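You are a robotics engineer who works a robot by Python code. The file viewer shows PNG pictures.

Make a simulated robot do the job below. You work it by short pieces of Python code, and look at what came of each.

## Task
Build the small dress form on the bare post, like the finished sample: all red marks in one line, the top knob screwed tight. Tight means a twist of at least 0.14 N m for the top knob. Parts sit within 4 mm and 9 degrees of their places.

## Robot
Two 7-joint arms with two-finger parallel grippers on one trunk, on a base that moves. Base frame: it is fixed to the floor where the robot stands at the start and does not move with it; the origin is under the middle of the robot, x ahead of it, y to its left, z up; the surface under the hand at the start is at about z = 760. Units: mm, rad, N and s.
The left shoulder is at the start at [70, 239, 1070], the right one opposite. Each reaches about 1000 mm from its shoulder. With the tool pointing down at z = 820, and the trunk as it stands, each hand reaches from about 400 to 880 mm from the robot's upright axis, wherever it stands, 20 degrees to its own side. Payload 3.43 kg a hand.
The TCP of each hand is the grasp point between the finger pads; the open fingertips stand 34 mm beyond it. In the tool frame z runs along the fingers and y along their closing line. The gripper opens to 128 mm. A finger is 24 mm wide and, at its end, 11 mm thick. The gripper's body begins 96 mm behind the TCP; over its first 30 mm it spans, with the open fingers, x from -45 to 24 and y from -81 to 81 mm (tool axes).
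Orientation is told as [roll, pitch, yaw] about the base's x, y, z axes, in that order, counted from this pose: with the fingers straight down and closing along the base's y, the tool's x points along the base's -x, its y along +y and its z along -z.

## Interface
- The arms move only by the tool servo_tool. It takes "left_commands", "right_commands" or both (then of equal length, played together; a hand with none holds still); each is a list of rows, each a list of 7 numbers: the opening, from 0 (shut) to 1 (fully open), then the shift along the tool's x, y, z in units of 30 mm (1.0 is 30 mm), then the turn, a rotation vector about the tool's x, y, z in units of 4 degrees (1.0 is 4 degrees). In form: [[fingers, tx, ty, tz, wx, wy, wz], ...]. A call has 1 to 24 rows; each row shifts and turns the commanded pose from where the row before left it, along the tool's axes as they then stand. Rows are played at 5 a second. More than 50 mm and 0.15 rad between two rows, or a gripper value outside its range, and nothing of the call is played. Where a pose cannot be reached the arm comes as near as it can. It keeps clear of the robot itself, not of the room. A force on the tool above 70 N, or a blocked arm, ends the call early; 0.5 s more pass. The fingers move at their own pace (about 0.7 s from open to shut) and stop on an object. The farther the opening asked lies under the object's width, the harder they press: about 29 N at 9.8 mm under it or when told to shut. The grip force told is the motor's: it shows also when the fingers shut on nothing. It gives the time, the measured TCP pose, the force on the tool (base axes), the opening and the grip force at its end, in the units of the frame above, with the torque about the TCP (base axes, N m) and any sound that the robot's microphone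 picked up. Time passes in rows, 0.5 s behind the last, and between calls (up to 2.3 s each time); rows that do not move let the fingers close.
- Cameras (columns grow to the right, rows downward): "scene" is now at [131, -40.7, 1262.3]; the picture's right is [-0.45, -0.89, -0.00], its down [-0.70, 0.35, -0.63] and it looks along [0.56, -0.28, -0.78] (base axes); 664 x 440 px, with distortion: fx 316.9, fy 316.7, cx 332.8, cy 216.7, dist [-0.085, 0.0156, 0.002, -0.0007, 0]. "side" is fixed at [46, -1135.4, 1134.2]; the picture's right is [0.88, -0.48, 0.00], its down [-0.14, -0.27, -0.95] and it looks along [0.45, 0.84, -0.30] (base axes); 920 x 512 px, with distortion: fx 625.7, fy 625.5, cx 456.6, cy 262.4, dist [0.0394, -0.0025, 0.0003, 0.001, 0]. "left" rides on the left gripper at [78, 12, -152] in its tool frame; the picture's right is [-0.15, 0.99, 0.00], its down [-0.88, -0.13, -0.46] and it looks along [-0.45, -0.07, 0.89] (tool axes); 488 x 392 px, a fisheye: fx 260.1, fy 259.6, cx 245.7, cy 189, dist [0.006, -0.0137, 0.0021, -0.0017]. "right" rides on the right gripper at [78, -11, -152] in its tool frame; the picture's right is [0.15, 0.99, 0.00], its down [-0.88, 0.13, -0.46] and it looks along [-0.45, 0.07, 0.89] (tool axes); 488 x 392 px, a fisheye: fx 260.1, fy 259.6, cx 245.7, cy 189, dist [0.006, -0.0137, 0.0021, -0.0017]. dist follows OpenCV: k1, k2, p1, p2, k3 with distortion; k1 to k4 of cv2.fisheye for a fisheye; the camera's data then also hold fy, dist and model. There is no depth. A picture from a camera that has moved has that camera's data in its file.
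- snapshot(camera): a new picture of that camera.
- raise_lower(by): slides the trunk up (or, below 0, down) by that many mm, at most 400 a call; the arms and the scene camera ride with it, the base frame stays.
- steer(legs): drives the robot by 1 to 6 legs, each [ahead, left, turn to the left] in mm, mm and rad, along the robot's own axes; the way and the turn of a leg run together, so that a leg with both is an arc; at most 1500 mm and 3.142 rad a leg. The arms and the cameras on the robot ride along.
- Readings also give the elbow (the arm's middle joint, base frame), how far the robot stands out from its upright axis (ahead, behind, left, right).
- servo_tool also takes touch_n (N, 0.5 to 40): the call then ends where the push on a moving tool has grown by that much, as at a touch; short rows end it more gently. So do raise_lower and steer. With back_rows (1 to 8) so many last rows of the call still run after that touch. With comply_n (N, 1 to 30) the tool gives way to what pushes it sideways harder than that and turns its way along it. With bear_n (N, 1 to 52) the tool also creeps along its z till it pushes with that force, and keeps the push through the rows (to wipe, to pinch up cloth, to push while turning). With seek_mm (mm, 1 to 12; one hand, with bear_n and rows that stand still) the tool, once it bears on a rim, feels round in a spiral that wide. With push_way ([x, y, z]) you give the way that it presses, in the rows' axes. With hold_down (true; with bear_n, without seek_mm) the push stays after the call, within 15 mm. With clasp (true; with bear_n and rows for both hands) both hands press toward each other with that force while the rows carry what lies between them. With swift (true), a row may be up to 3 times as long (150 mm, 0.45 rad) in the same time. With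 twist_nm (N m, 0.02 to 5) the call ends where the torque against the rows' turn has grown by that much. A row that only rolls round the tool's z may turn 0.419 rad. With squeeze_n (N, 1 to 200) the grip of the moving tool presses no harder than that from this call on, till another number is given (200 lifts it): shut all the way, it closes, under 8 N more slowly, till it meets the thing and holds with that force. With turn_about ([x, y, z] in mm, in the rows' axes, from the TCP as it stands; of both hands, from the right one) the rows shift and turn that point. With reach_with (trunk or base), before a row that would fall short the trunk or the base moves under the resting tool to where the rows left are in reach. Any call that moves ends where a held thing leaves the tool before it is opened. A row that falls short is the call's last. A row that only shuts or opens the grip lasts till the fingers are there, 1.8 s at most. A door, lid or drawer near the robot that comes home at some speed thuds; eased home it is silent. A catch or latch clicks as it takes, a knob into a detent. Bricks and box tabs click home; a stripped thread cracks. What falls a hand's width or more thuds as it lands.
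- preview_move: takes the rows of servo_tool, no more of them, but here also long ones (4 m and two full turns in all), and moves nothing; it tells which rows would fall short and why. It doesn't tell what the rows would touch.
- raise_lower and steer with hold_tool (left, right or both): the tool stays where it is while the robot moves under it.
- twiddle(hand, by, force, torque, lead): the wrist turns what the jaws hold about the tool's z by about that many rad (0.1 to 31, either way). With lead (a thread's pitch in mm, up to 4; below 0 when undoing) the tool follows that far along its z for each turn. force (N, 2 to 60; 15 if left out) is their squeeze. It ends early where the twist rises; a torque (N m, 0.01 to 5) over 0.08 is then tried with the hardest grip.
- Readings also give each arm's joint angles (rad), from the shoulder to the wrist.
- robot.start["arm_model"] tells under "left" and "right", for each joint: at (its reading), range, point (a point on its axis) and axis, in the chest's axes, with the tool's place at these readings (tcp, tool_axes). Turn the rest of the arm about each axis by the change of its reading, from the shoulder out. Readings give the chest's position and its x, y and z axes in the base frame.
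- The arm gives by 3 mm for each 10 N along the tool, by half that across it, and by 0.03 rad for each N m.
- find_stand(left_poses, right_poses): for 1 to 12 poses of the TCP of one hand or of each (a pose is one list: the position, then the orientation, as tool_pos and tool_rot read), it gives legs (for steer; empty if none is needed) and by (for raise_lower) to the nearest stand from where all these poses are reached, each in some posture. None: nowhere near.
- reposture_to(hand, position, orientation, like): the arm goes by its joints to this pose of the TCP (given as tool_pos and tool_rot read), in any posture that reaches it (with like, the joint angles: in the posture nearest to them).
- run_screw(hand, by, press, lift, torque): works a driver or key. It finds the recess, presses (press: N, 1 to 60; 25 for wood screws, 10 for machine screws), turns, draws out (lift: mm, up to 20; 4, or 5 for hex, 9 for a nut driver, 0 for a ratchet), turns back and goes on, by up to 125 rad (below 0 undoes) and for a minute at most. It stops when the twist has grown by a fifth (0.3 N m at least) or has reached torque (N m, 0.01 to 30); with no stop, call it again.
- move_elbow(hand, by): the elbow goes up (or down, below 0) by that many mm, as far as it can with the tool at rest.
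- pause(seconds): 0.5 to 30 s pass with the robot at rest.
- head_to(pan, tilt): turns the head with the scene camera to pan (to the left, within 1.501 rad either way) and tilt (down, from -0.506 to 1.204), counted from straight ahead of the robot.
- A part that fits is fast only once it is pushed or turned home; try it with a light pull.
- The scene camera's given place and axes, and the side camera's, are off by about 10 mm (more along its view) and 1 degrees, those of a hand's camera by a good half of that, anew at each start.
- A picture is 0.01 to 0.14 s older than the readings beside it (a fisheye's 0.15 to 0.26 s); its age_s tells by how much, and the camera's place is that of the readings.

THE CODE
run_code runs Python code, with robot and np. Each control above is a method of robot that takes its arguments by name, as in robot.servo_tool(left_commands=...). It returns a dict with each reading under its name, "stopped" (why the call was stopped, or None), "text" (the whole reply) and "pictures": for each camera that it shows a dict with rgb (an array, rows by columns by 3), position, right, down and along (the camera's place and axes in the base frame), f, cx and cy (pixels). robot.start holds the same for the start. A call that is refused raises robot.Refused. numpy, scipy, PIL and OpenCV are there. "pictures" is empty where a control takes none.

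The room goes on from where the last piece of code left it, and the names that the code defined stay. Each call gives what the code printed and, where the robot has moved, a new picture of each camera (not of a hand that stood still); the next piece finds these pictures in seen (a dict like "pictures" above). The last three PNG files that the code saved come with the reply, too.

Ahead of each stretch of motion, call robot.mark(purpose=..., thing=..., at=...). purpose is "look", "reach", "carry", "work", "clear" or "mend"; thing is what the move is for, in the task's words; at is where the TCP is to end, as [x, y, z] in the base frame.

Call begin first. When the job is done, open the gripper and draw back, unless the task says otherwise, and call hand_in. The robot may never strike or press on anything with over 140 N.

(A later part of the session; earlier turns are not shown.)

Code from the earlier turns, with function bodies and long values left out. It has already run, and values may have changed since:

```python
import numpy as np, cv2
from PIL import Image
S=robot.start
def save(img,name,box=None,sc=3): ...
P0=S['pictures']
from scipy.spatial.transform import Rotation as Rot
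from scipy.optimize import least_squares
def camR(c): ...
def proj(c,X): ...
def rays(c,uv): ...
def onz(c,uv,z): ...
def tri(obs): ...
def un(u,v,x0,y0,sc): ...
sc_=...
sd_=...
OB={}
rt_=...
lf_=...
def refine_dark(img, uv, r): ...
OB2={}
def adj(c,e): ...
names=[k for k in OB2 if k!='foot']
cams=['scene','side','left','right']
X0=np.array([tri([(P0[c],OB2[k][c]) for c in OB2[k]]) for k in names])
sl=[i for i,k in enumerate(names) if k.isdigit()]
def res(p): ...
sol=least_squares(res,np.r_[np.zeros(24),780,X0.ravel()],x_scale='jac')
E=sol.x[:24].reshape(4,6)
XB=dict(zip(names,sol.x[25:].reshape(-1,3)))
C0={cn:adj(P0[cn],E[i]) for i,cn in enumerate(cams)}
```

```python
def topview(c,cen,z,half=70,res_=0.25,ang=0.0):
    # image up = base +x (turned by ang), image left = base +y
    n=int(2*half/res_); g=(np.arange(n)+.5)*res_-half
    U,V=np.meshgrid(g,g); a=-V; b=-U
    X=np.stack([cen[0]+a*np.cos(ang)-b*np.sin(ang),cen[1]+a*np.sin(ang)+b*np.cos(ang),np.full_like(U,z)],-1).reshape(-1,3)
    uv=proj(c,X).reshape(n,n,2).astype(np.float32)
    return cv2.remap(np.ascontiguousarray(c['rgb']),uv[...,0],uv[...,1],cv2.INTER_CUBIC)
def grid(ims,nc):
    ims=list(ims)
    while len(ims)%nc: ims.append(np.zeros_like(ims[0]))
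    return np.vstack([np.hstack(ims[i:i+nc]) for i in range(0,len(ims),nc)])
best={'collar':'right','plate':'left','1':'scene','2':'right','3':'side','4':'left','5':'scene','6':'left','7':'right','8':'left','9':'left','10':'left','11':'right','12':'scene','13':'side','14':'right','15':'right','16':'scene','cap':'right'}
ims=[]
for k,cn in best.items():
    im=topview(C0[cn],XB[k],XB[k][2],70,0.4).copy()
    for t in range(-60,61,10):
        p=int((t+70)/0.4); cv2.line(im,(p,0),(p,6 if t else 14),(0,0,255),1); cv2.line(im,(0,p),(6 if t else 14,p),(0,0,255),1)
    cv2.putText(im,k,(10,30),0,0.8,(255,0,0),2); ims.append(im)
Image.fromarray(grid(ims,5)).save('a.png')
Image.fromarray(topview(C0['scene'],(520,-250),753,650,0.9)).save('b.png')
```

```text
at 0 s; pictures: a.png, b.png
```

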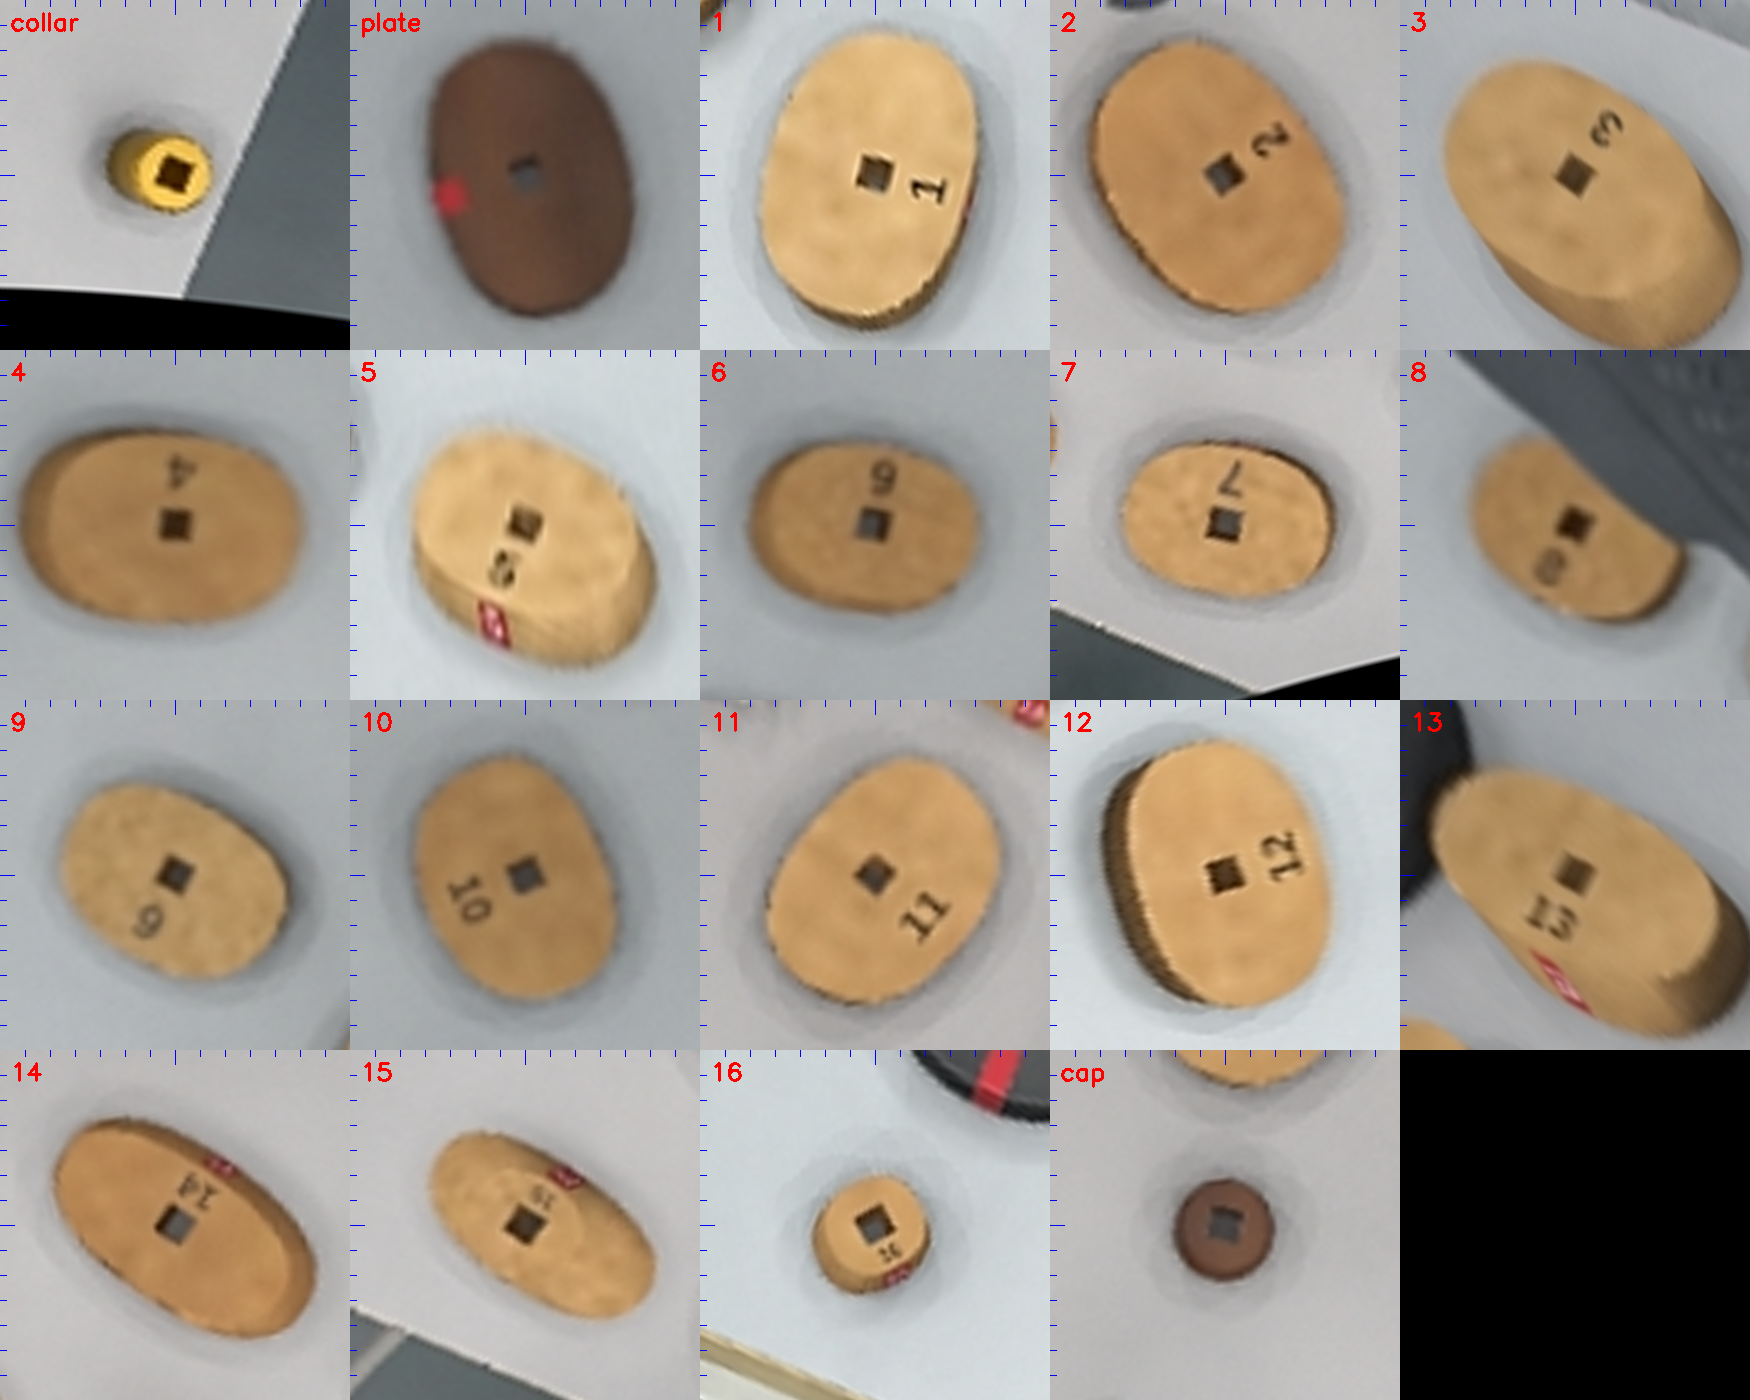

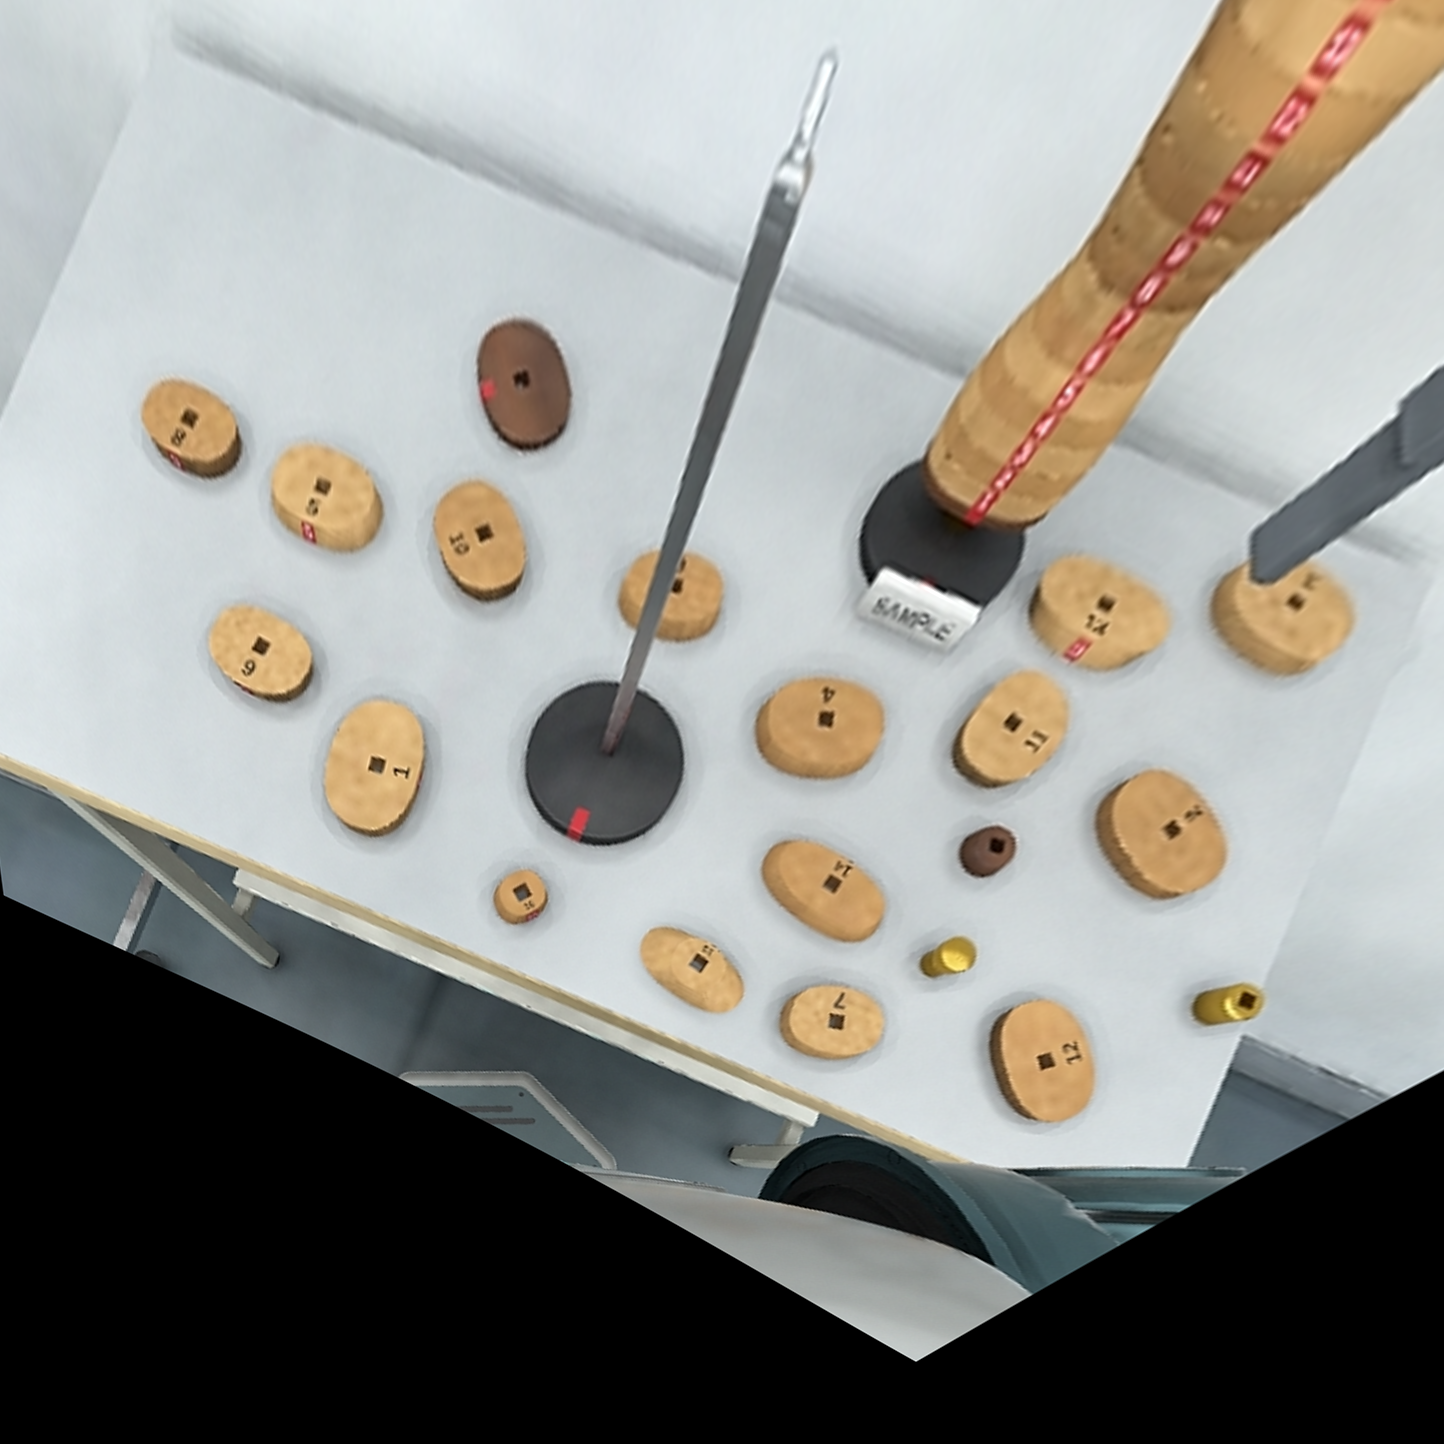

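```python
def faceview(c,cen,hw,hh,res_=0.2):
    # upright plane through cen, facing the camera
    d=np.array(cen[:2])-c['position'][:2]; d/=np.linalg.norm(d); rt=np.array([d[1],-d[0],0])
    nu=int(2*hw/res_); nv=int(2*hh/res_)
    U,V=np.meshgrid((np.arange(nu)+.5)*res_-hw,(np.arange(nv)+.5)*res_-hh)
    X=np.array(cen,float)+U[...,None]*rt-V[...,None]*np.array([0,0,1.])
    uv=proj(c,X.reshape(-1,3)).reshape(nv,nu,2).astype(np.float32)
    im=cv2.remap(np.ascontiguousarray(c['rgb']),uv[...,0],uv[...,1],cv2.INTER_CUBIC)
    for z in range(int(np.ceil((cen[2]-hh)/10))*10,int(cen[2]+hh)+1,10):
        p=int((cen[2]+hh-z)/res_); cv2.line(im,(0,p),(8,p),(0,0,255),1); cv2.putText(im,str(z),(10,p+4),0,0.4,(0,0,255),1)
    for t in range(-int(hw//5)*5,int(hw)+1,5):
        p=int((t+hw)/res_); cv2.line(im,(p,0),(p,6 if t else 14),(0,0,255),1)
    return im
T=XB['tip']
Image.fromarray(np.hstack([faceview(C0[c],(T[0],T[1],1055),25,40,0.1) for c in ('scene','side','right')])).save('a.png')
sb=onz(C0['side'],[un(1100,72,240,60,3)],1090)[0]
sfoot=tri([(C0['side'],un(1054,712,240,60,3)),(C0['scene'],un(977,392,60,0,3))]); print(sfoot)
kn=tri([(C0['side'],un(362,848,240,60,3)),(C0['scene'],un(1307,703,60,0,3)),(C0['right'],un(883,233,40,0,4))]); print('knob',kn)
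Image.fromarray(np.hstack([faceview(C0['side'],(sfoot[0],sfoot[1],930),80,190,0.25),faceview(C0['side'],(T[0],T[1],930),80,190,0.25),faceview(C0['scene'],(T[0],T[1],930),80,190,0.25)])).save('b.png')
Image.fromarray(grid([faceview(C0['side'],(*p[:2],770),60,40,0.2) for p in (kn,XB['collar'],XB['cap'],XB['plate'],XB['15'],XB['16'],XB['1'],XB['11'],XB['14'])],3)).save('c.png')
```

```text
[ 676.61319281 -440.87022879  773.14967938]
knob [ 302.17464092 -438.62151458  781.76476081]
at 0 s; pictures: a.png, b.png, c.png
```

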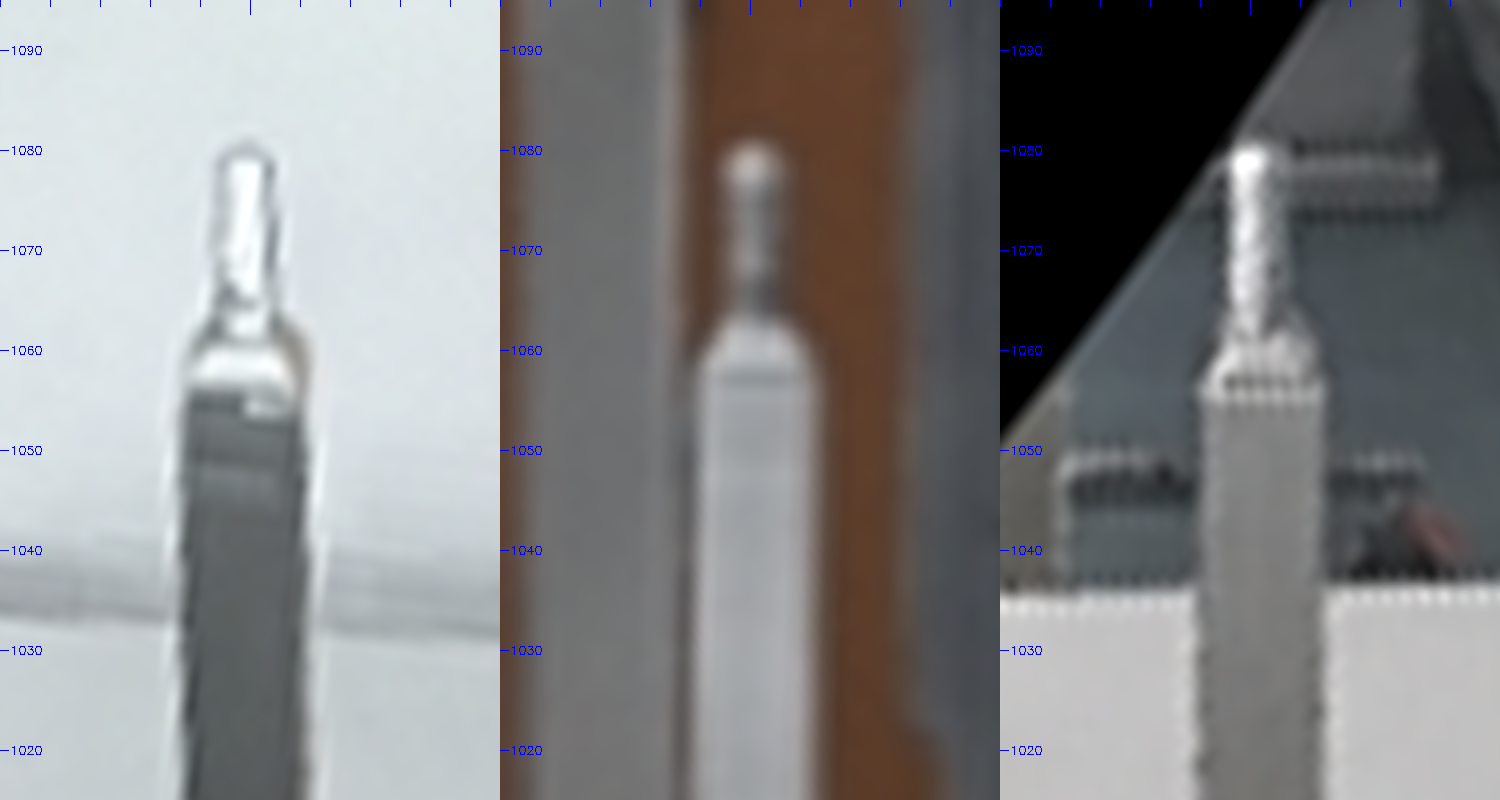

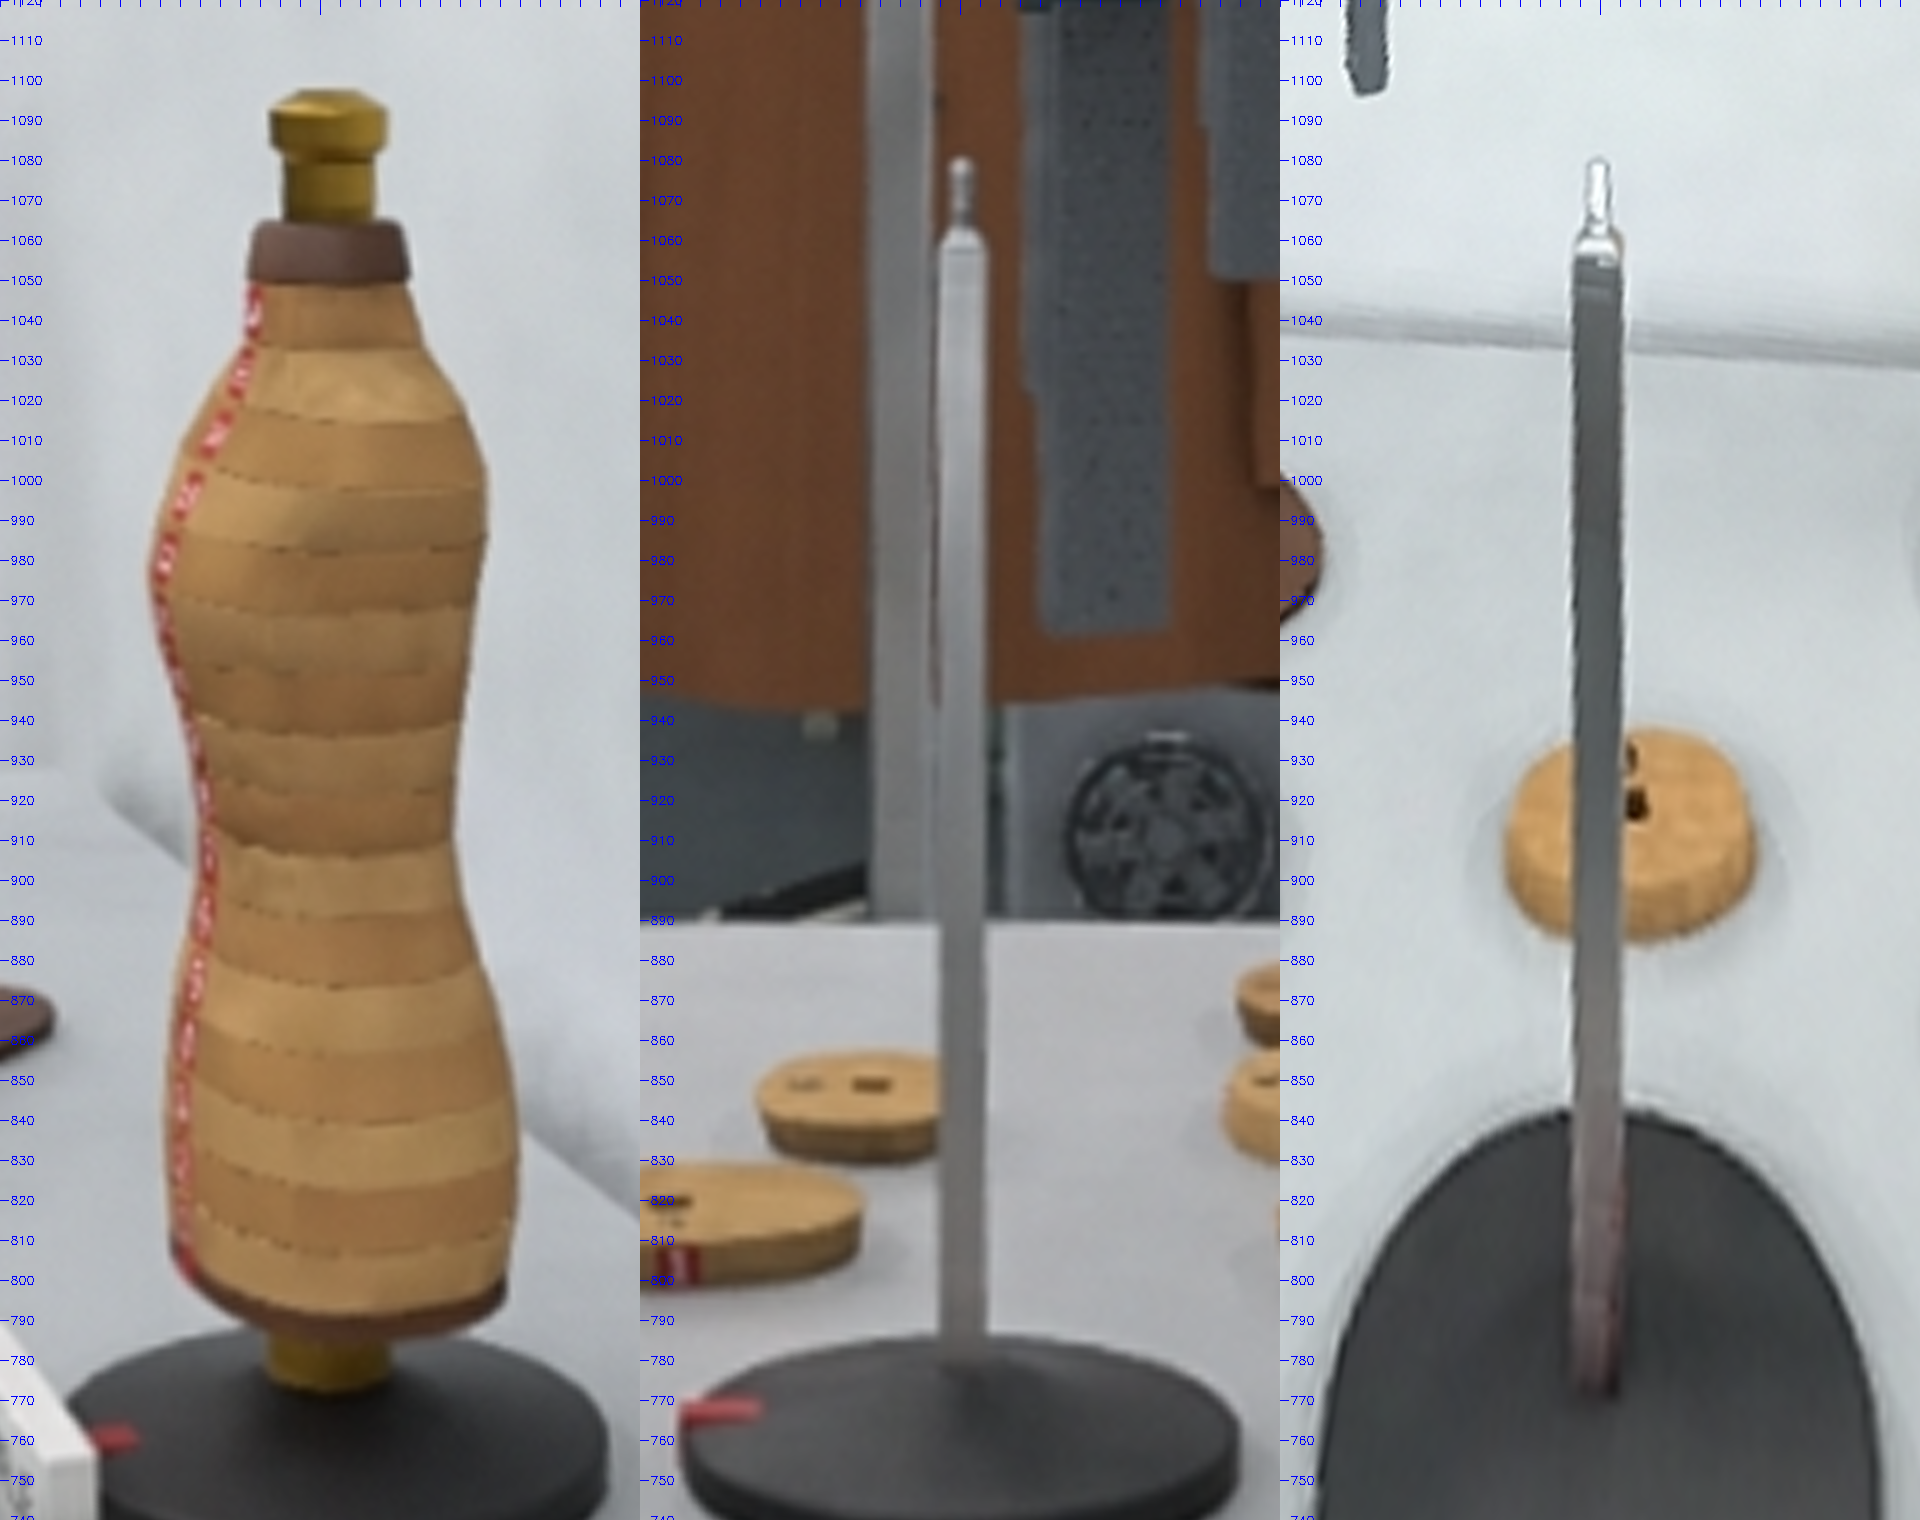

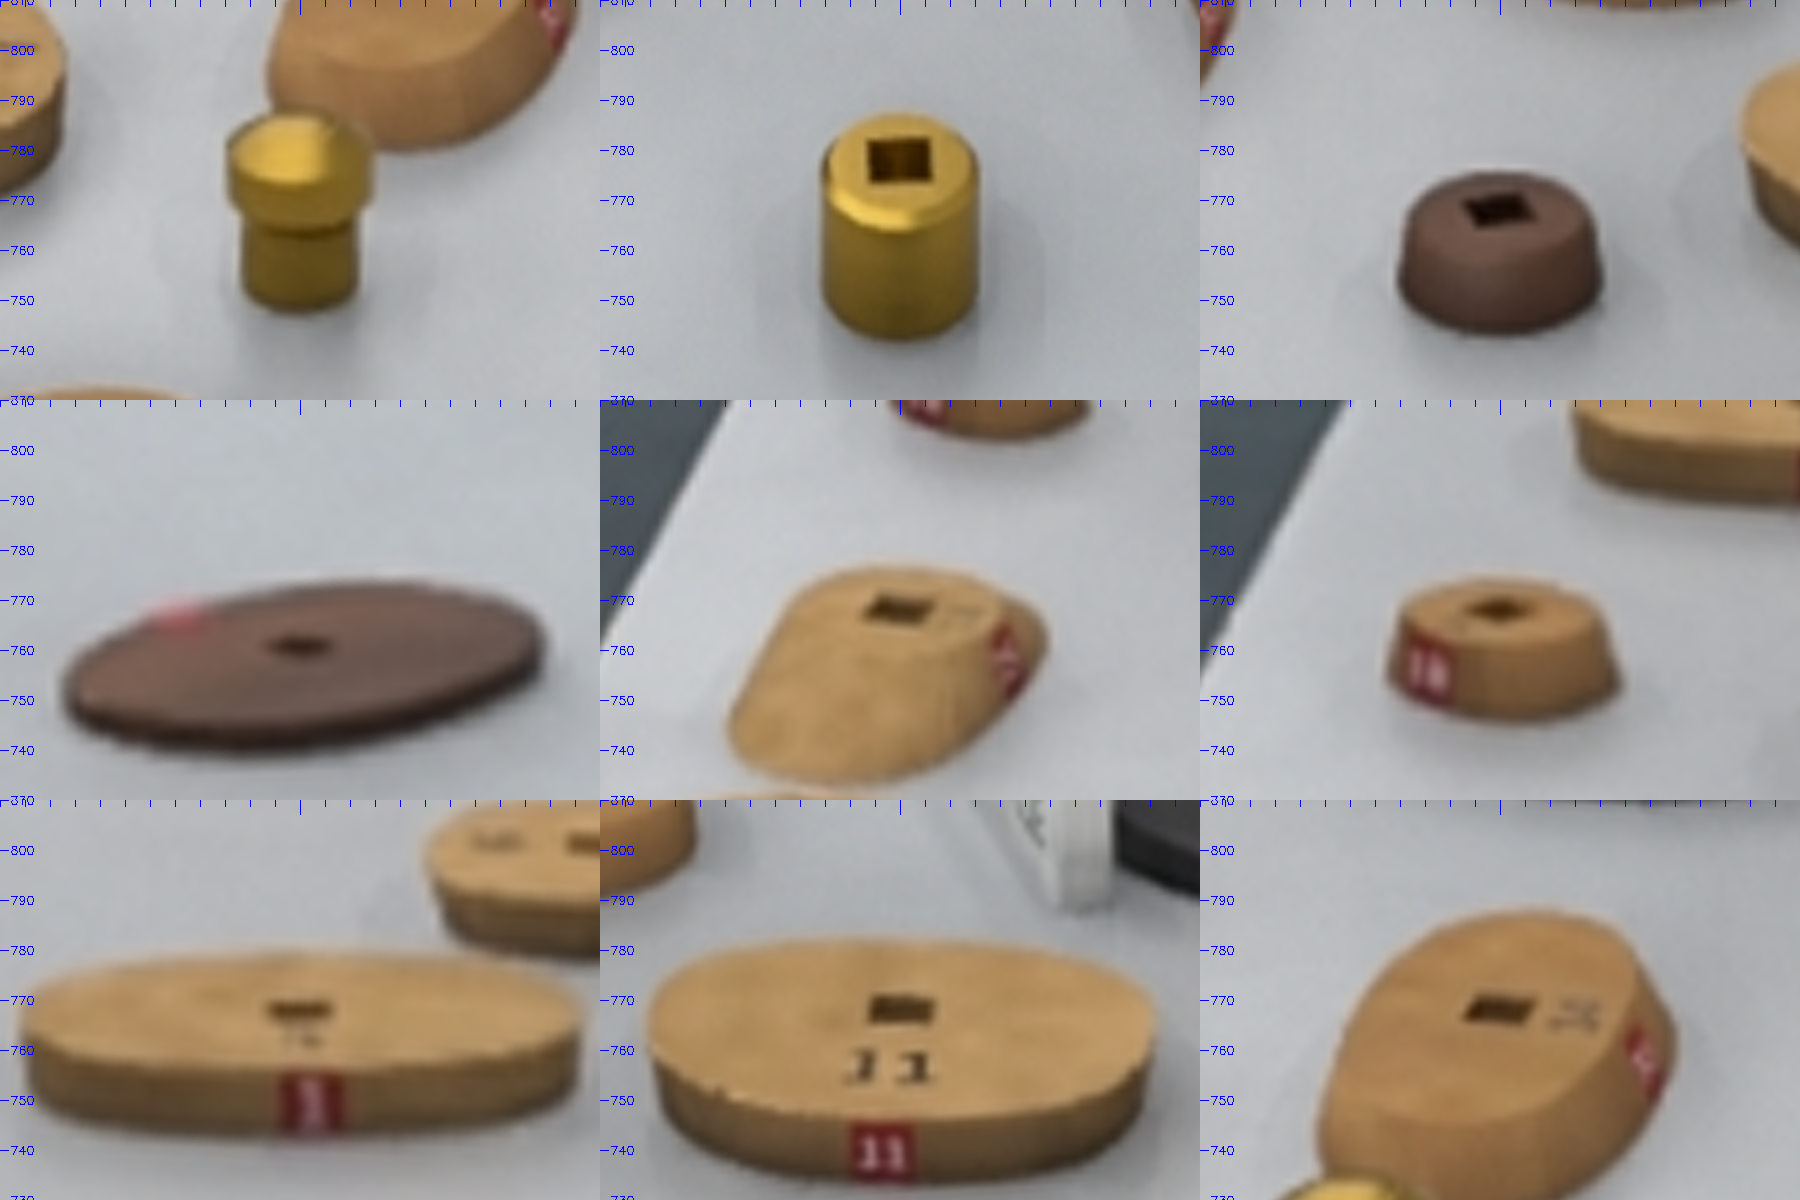

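```python
AM=S['arm_model']
def rv(a,t): 
    a=np.array(a,float); return Rot.from_rotvec(a/np.linalg.norm(a)*t).as_matrix()
def fk_full(h,q):
    m=AM[h]; R=np.eye(3); t=np.zeros(3); pts=[]; axs=[]
    for i in range(7):
        p=np.array(m['point'][i]); a=np.array(m['axis'][i]); a=a/np.linalg.norm(a)
        pts.append(R@p+t); axs.append(R@a)
        Ri=rv(a,q[i]-m['at'][i]); t=R@(p-Ri@p)+t; R=R@Ri
    return R@np.array(m['tcp'])+t, R@np.array(m['tool_axes']).T, np.array(pts), np.array(axs)
np.set_printoptions(suppress=True,precision=3,linewidth=170)
for h in AM:
    p,R,pts,axs=fk_full(h,np.zeros(7)); print(h,p,'\n',R,'\n',np.hstack([pts,axs]))
    p,R,pts,axs=fk_full(h,S[h+'_joint angles'])
    A=np.array(S['chest axes']).T
    print(A@p+S['chest position'],S[h+'_tool_pos'],A@pts[3]+S['chest position'],S[h+'_elbow'])
print(robot.preview_move(right_commands=[[1,0,0,1,0,0,0]])['text'])
```

```text
left [   69.897   239.778 -1000.875] 
 [[-1.    -0.     0.004]
 [ 0.     1.    -0.002]
 [-0.004 -0.002 -1.   ]] 
 [[  66.2    165.4      0.3      0.      -1.       0.002]
 [  66.147  241.5      0.17     1.       0.       0.004]
 [  66.621  241.322 -128.419   -0.004    0.002    1.   ]
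 [ 100.387  240.731 -428.115   -0.      -1.       0.002]
 [  68.114  240.564 -536.011   -0.004    0.002    1.   ]
 [  68.968  240.182 -764.872   -0.      -1.       0.002]
 [  69.238  240.088 -819.873   -0.004    0.002    1.   ]]
[ 644.033  -34.704 1078.792] [647.6, -35.3, 1075.5] [ 481.942  236.271 1192.258] [480.6, 239.1, 1193.5]
right [  69.582 -239.339 -999.793] 
 [[-1.     0.     0.003]
 [-0.     1.    -0.002]
 [-0.003 -0.002 -1.   ]] 
 [[  66.2   -161.2      0.9      0.      -1.       0.002]
 [  66.198 -237.4      1.1     -1.       0.      -0.003]
 [  66.653 -237.603 -127.358    0.003   -0.002   -1.   ]
 [ 100.339 -238.275 -427.114    0.      -1.       0.002]
 [  68.037 -238.397 -534.945    0.003   -0.002   -1.   ]
 [  68.753 -238.871 -763.79    -0.      -1.       0.002]
 [  68.938 -239.026 -818.791    0.003   -0.002   -1.   ]]
[ 401.253 -450.508 1044.058] [404.5, -452.4, 1042.0] [ 108.648 -620.436 1265.971] [108.2, -618.1, 1265.1]
every row is in reach
at 0 s; pictures: scene, side
```

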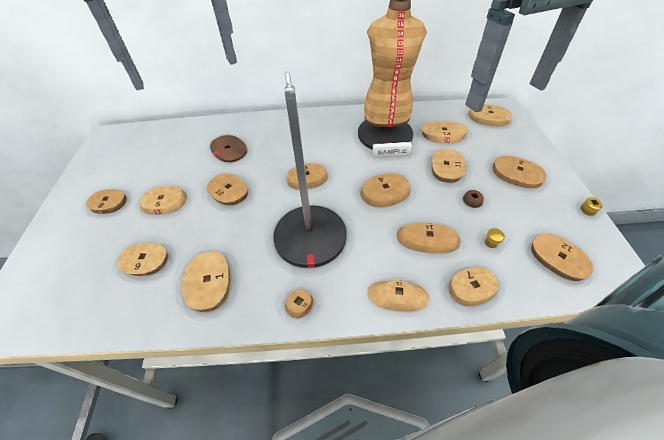

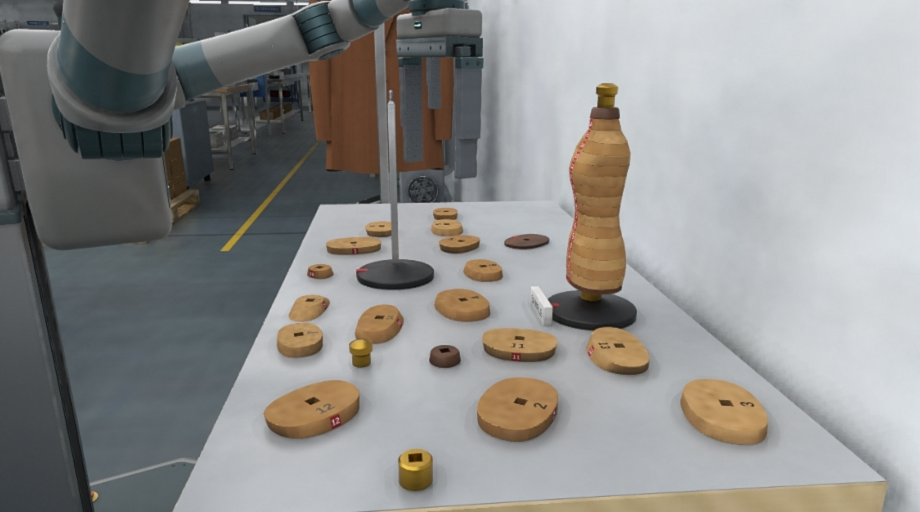

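```python
def Rx(a): 
    a=np.asarray(a,float); c,s=np.cos(a),np.sin(a); o=np.ones_like(a); z=0*o
    return np.stack([np.stack([o,z,z],-1),np.stack([z,c,-s],-1),np.stack([z,s,c],-1)],-2)
def Ry(a): 
    a=np.asarray(a,float); c,s=np.cos(a),np.sin(a); o=np.ones_like(a); z=0*o
    return np.stack([np.stack([c,z,s],-1),np.stack([z,o,z],-1),np.stack([-s,z,c],-1)],-2)
def Rz(a): 
    a=np.asarray(a,float); c,s=np.cos(a),np.sin(a); o=np.ones_like(a); z=0*o
    return np.stack([np.stack([c,-s,z],-1),np.stack([s,c,z],-1),np.stack([z,z,o],-1)],-2)
R0=np.diag([-1.,1,-1]); E0=np.array([32.7,0,-428.2]); F0=np.array([-32.7,0,-336.8]); LT=236.
QR=np.array(AM['left']['range']); SG={'left':1,'right':-1}
def rpy2R(r): return Rz(r[2])@Ry(r[1])@Rx(r[0])@R0
def R2rpy(R): return Rot.from_matrix(R@R0).as_euler('xyz')
def shoulder(h,st): return np.array([st[0],st[1],st[3]])+Rz(st[2])@np.array([70.2,239.4*SG[h],0])
def fk(h,q,st):
    s=SG[h]; Rs=Rz(st[2])@Ry(-q[0])@Rx(s*q[1])@Rz(s*q[2]); Sh=shoulder(h,st); El=Sh+Rs@E0
    Rf=Rs@Ry(-q[3]); W=El+Rf@F0; R=Rf@Rz(s*q[4])@Ry(-q[5])@Rz(s*q[6])@R0
    return W+LT*R[:,2],R,El,W
PSI=np.radians(np.arange(0,181,5.))
def ik_all(h,p,R,st,psi=PSI,branch=1):
    # psi: elbow swivel, 0 = down, 90 deg = outward, 180 = up
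    s=SG[h]; Sh=shoulder(h,st); B=Rz(st[2]); W=p-LT*R[:,2]; w=B.T@(W-Sh); L=np.linalg.norm(w)
    a=np.linalg.norm(E0); b=np.linalg.norm(F0); c=(L*L-a*a-b*b)/(2*a*b)
    if abs(c)>1: return None
    q4=np.arccos(c)+np.arctan2(32.7,428.2)+np.arctan2(32.7,336.8)
    w0=E0+Ry(-q4)@F0; u0=w0/L; e0=E0-u0*(E0@u0); e0/=np.linalg.norm(e0); M0=np.stack([u0,e0,np.cross(u0,e0)],1)
    u=w/L; dn=np.array([0,0,-1.]); dn=dn-u*(dn@u); dn/=np.linalg.norm(dn); out=s*np.cross(u,dn)
    e=np.cos(psi)[:,None]*dn+np.sin(psi)[:,None]*out; U=np.broadcast_to(u,e.shape)
    Rs=np.stack([U,e,np.cross(U,e)],-1)@M0.T
    q2=s*np.arcsin(np.clip(-Rs[:,1,2],-1,1)); q1=-np.arctan2(Rs[:,0,2],Rs[:,2,2]); q3=s*np.arctan2(Rs[:,1,0],Rs[:,1,1])
    wr=lambda x:(x+np.pi)%(2*np.pi)-np.pi
    A=np.stack([q1,q2,q3],1); Bq=np.stack([wr(q1+np.pi),np.pi-q2,wr(q3+np.pi)],1)
    mg=lambda Q:np.minimum(Q-QR[:3,0],QR[:3,1]-Q).min(1)
    A=np.where((mg(A)>=mg(Bq))[:,None],A,Bq)
    Wr=np.swapaxes(Rs@Ry(-q4),1,2)@(B.T@R@R0)
    t=np.arccos(np.clip(Wr[:,2,2],-1,1))   # Wr=Rz(al)Ry(-q6)Rz(ga)
    sg=-branch
    al=np.arctan2(sg*Wr[:,1,2],sg*Wr[:,0,2]); ga=np.arctan2(sg*Wr[:,2,1],-sg*Wr[:,2,0])
    Q=np.column_stack([A,np.full(len(psi),q4),s*al,branch*t,s*ga])
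    El=Sh+(B@(Rs@E0).T).T
    return Q,El,W,Sh
st0=(0,0,0,1070.)
for h in AM:
    q=S[h+'_joint angles']; p,R,El,W=fk(h,q,st0); print(p,El,R2rpy(R))
    Q,E_,W,Sh=ik_all(h,p,R,st0); i=np.argmin(np.linalg.norm(E_-El,axis=1)); print(np.degrees(PSI[i]),Q[i],q)
def toolR(d,tilt,top=True):
    # d: azimuth the fingers point to; tilt from straight down; top: camera on the upper/front side
    R=Rz(d)@Ry(-tilt)@R0
    return R@Rz(np.pi) if top else R
print(toolR(0,np.pi/4))
```

```text
[ 643.985  -34.211 1079.243] [ 481.746  236.957 1192.672] [-0.002 -0.001  0.   ]
85.0 [ 1.853  0.071 -1.335  1.141 -1.41   1.912 -2.009] [1.841, 0.068, -1.312, 1.141, -1.429, 1.927, -2.007]
[ 401.474 -449.42  1044.419] [ 108.693 -619.434 1266.258] [-0.001 -0.003  0.001]
100.0 [-0.053  2.007  0.354  2.1   -1.053  1.583 -2.519] [-0.038, 2.026, 0.323, 2.1, -1.044, 1.562, -2.531]
[[ 0.707  0.     0.707]
 [ 0.    -1.     0.   ]
 [ 0.707  0.    -0.707]]
at 0 s; pictures: none, as the robot has not moved
```

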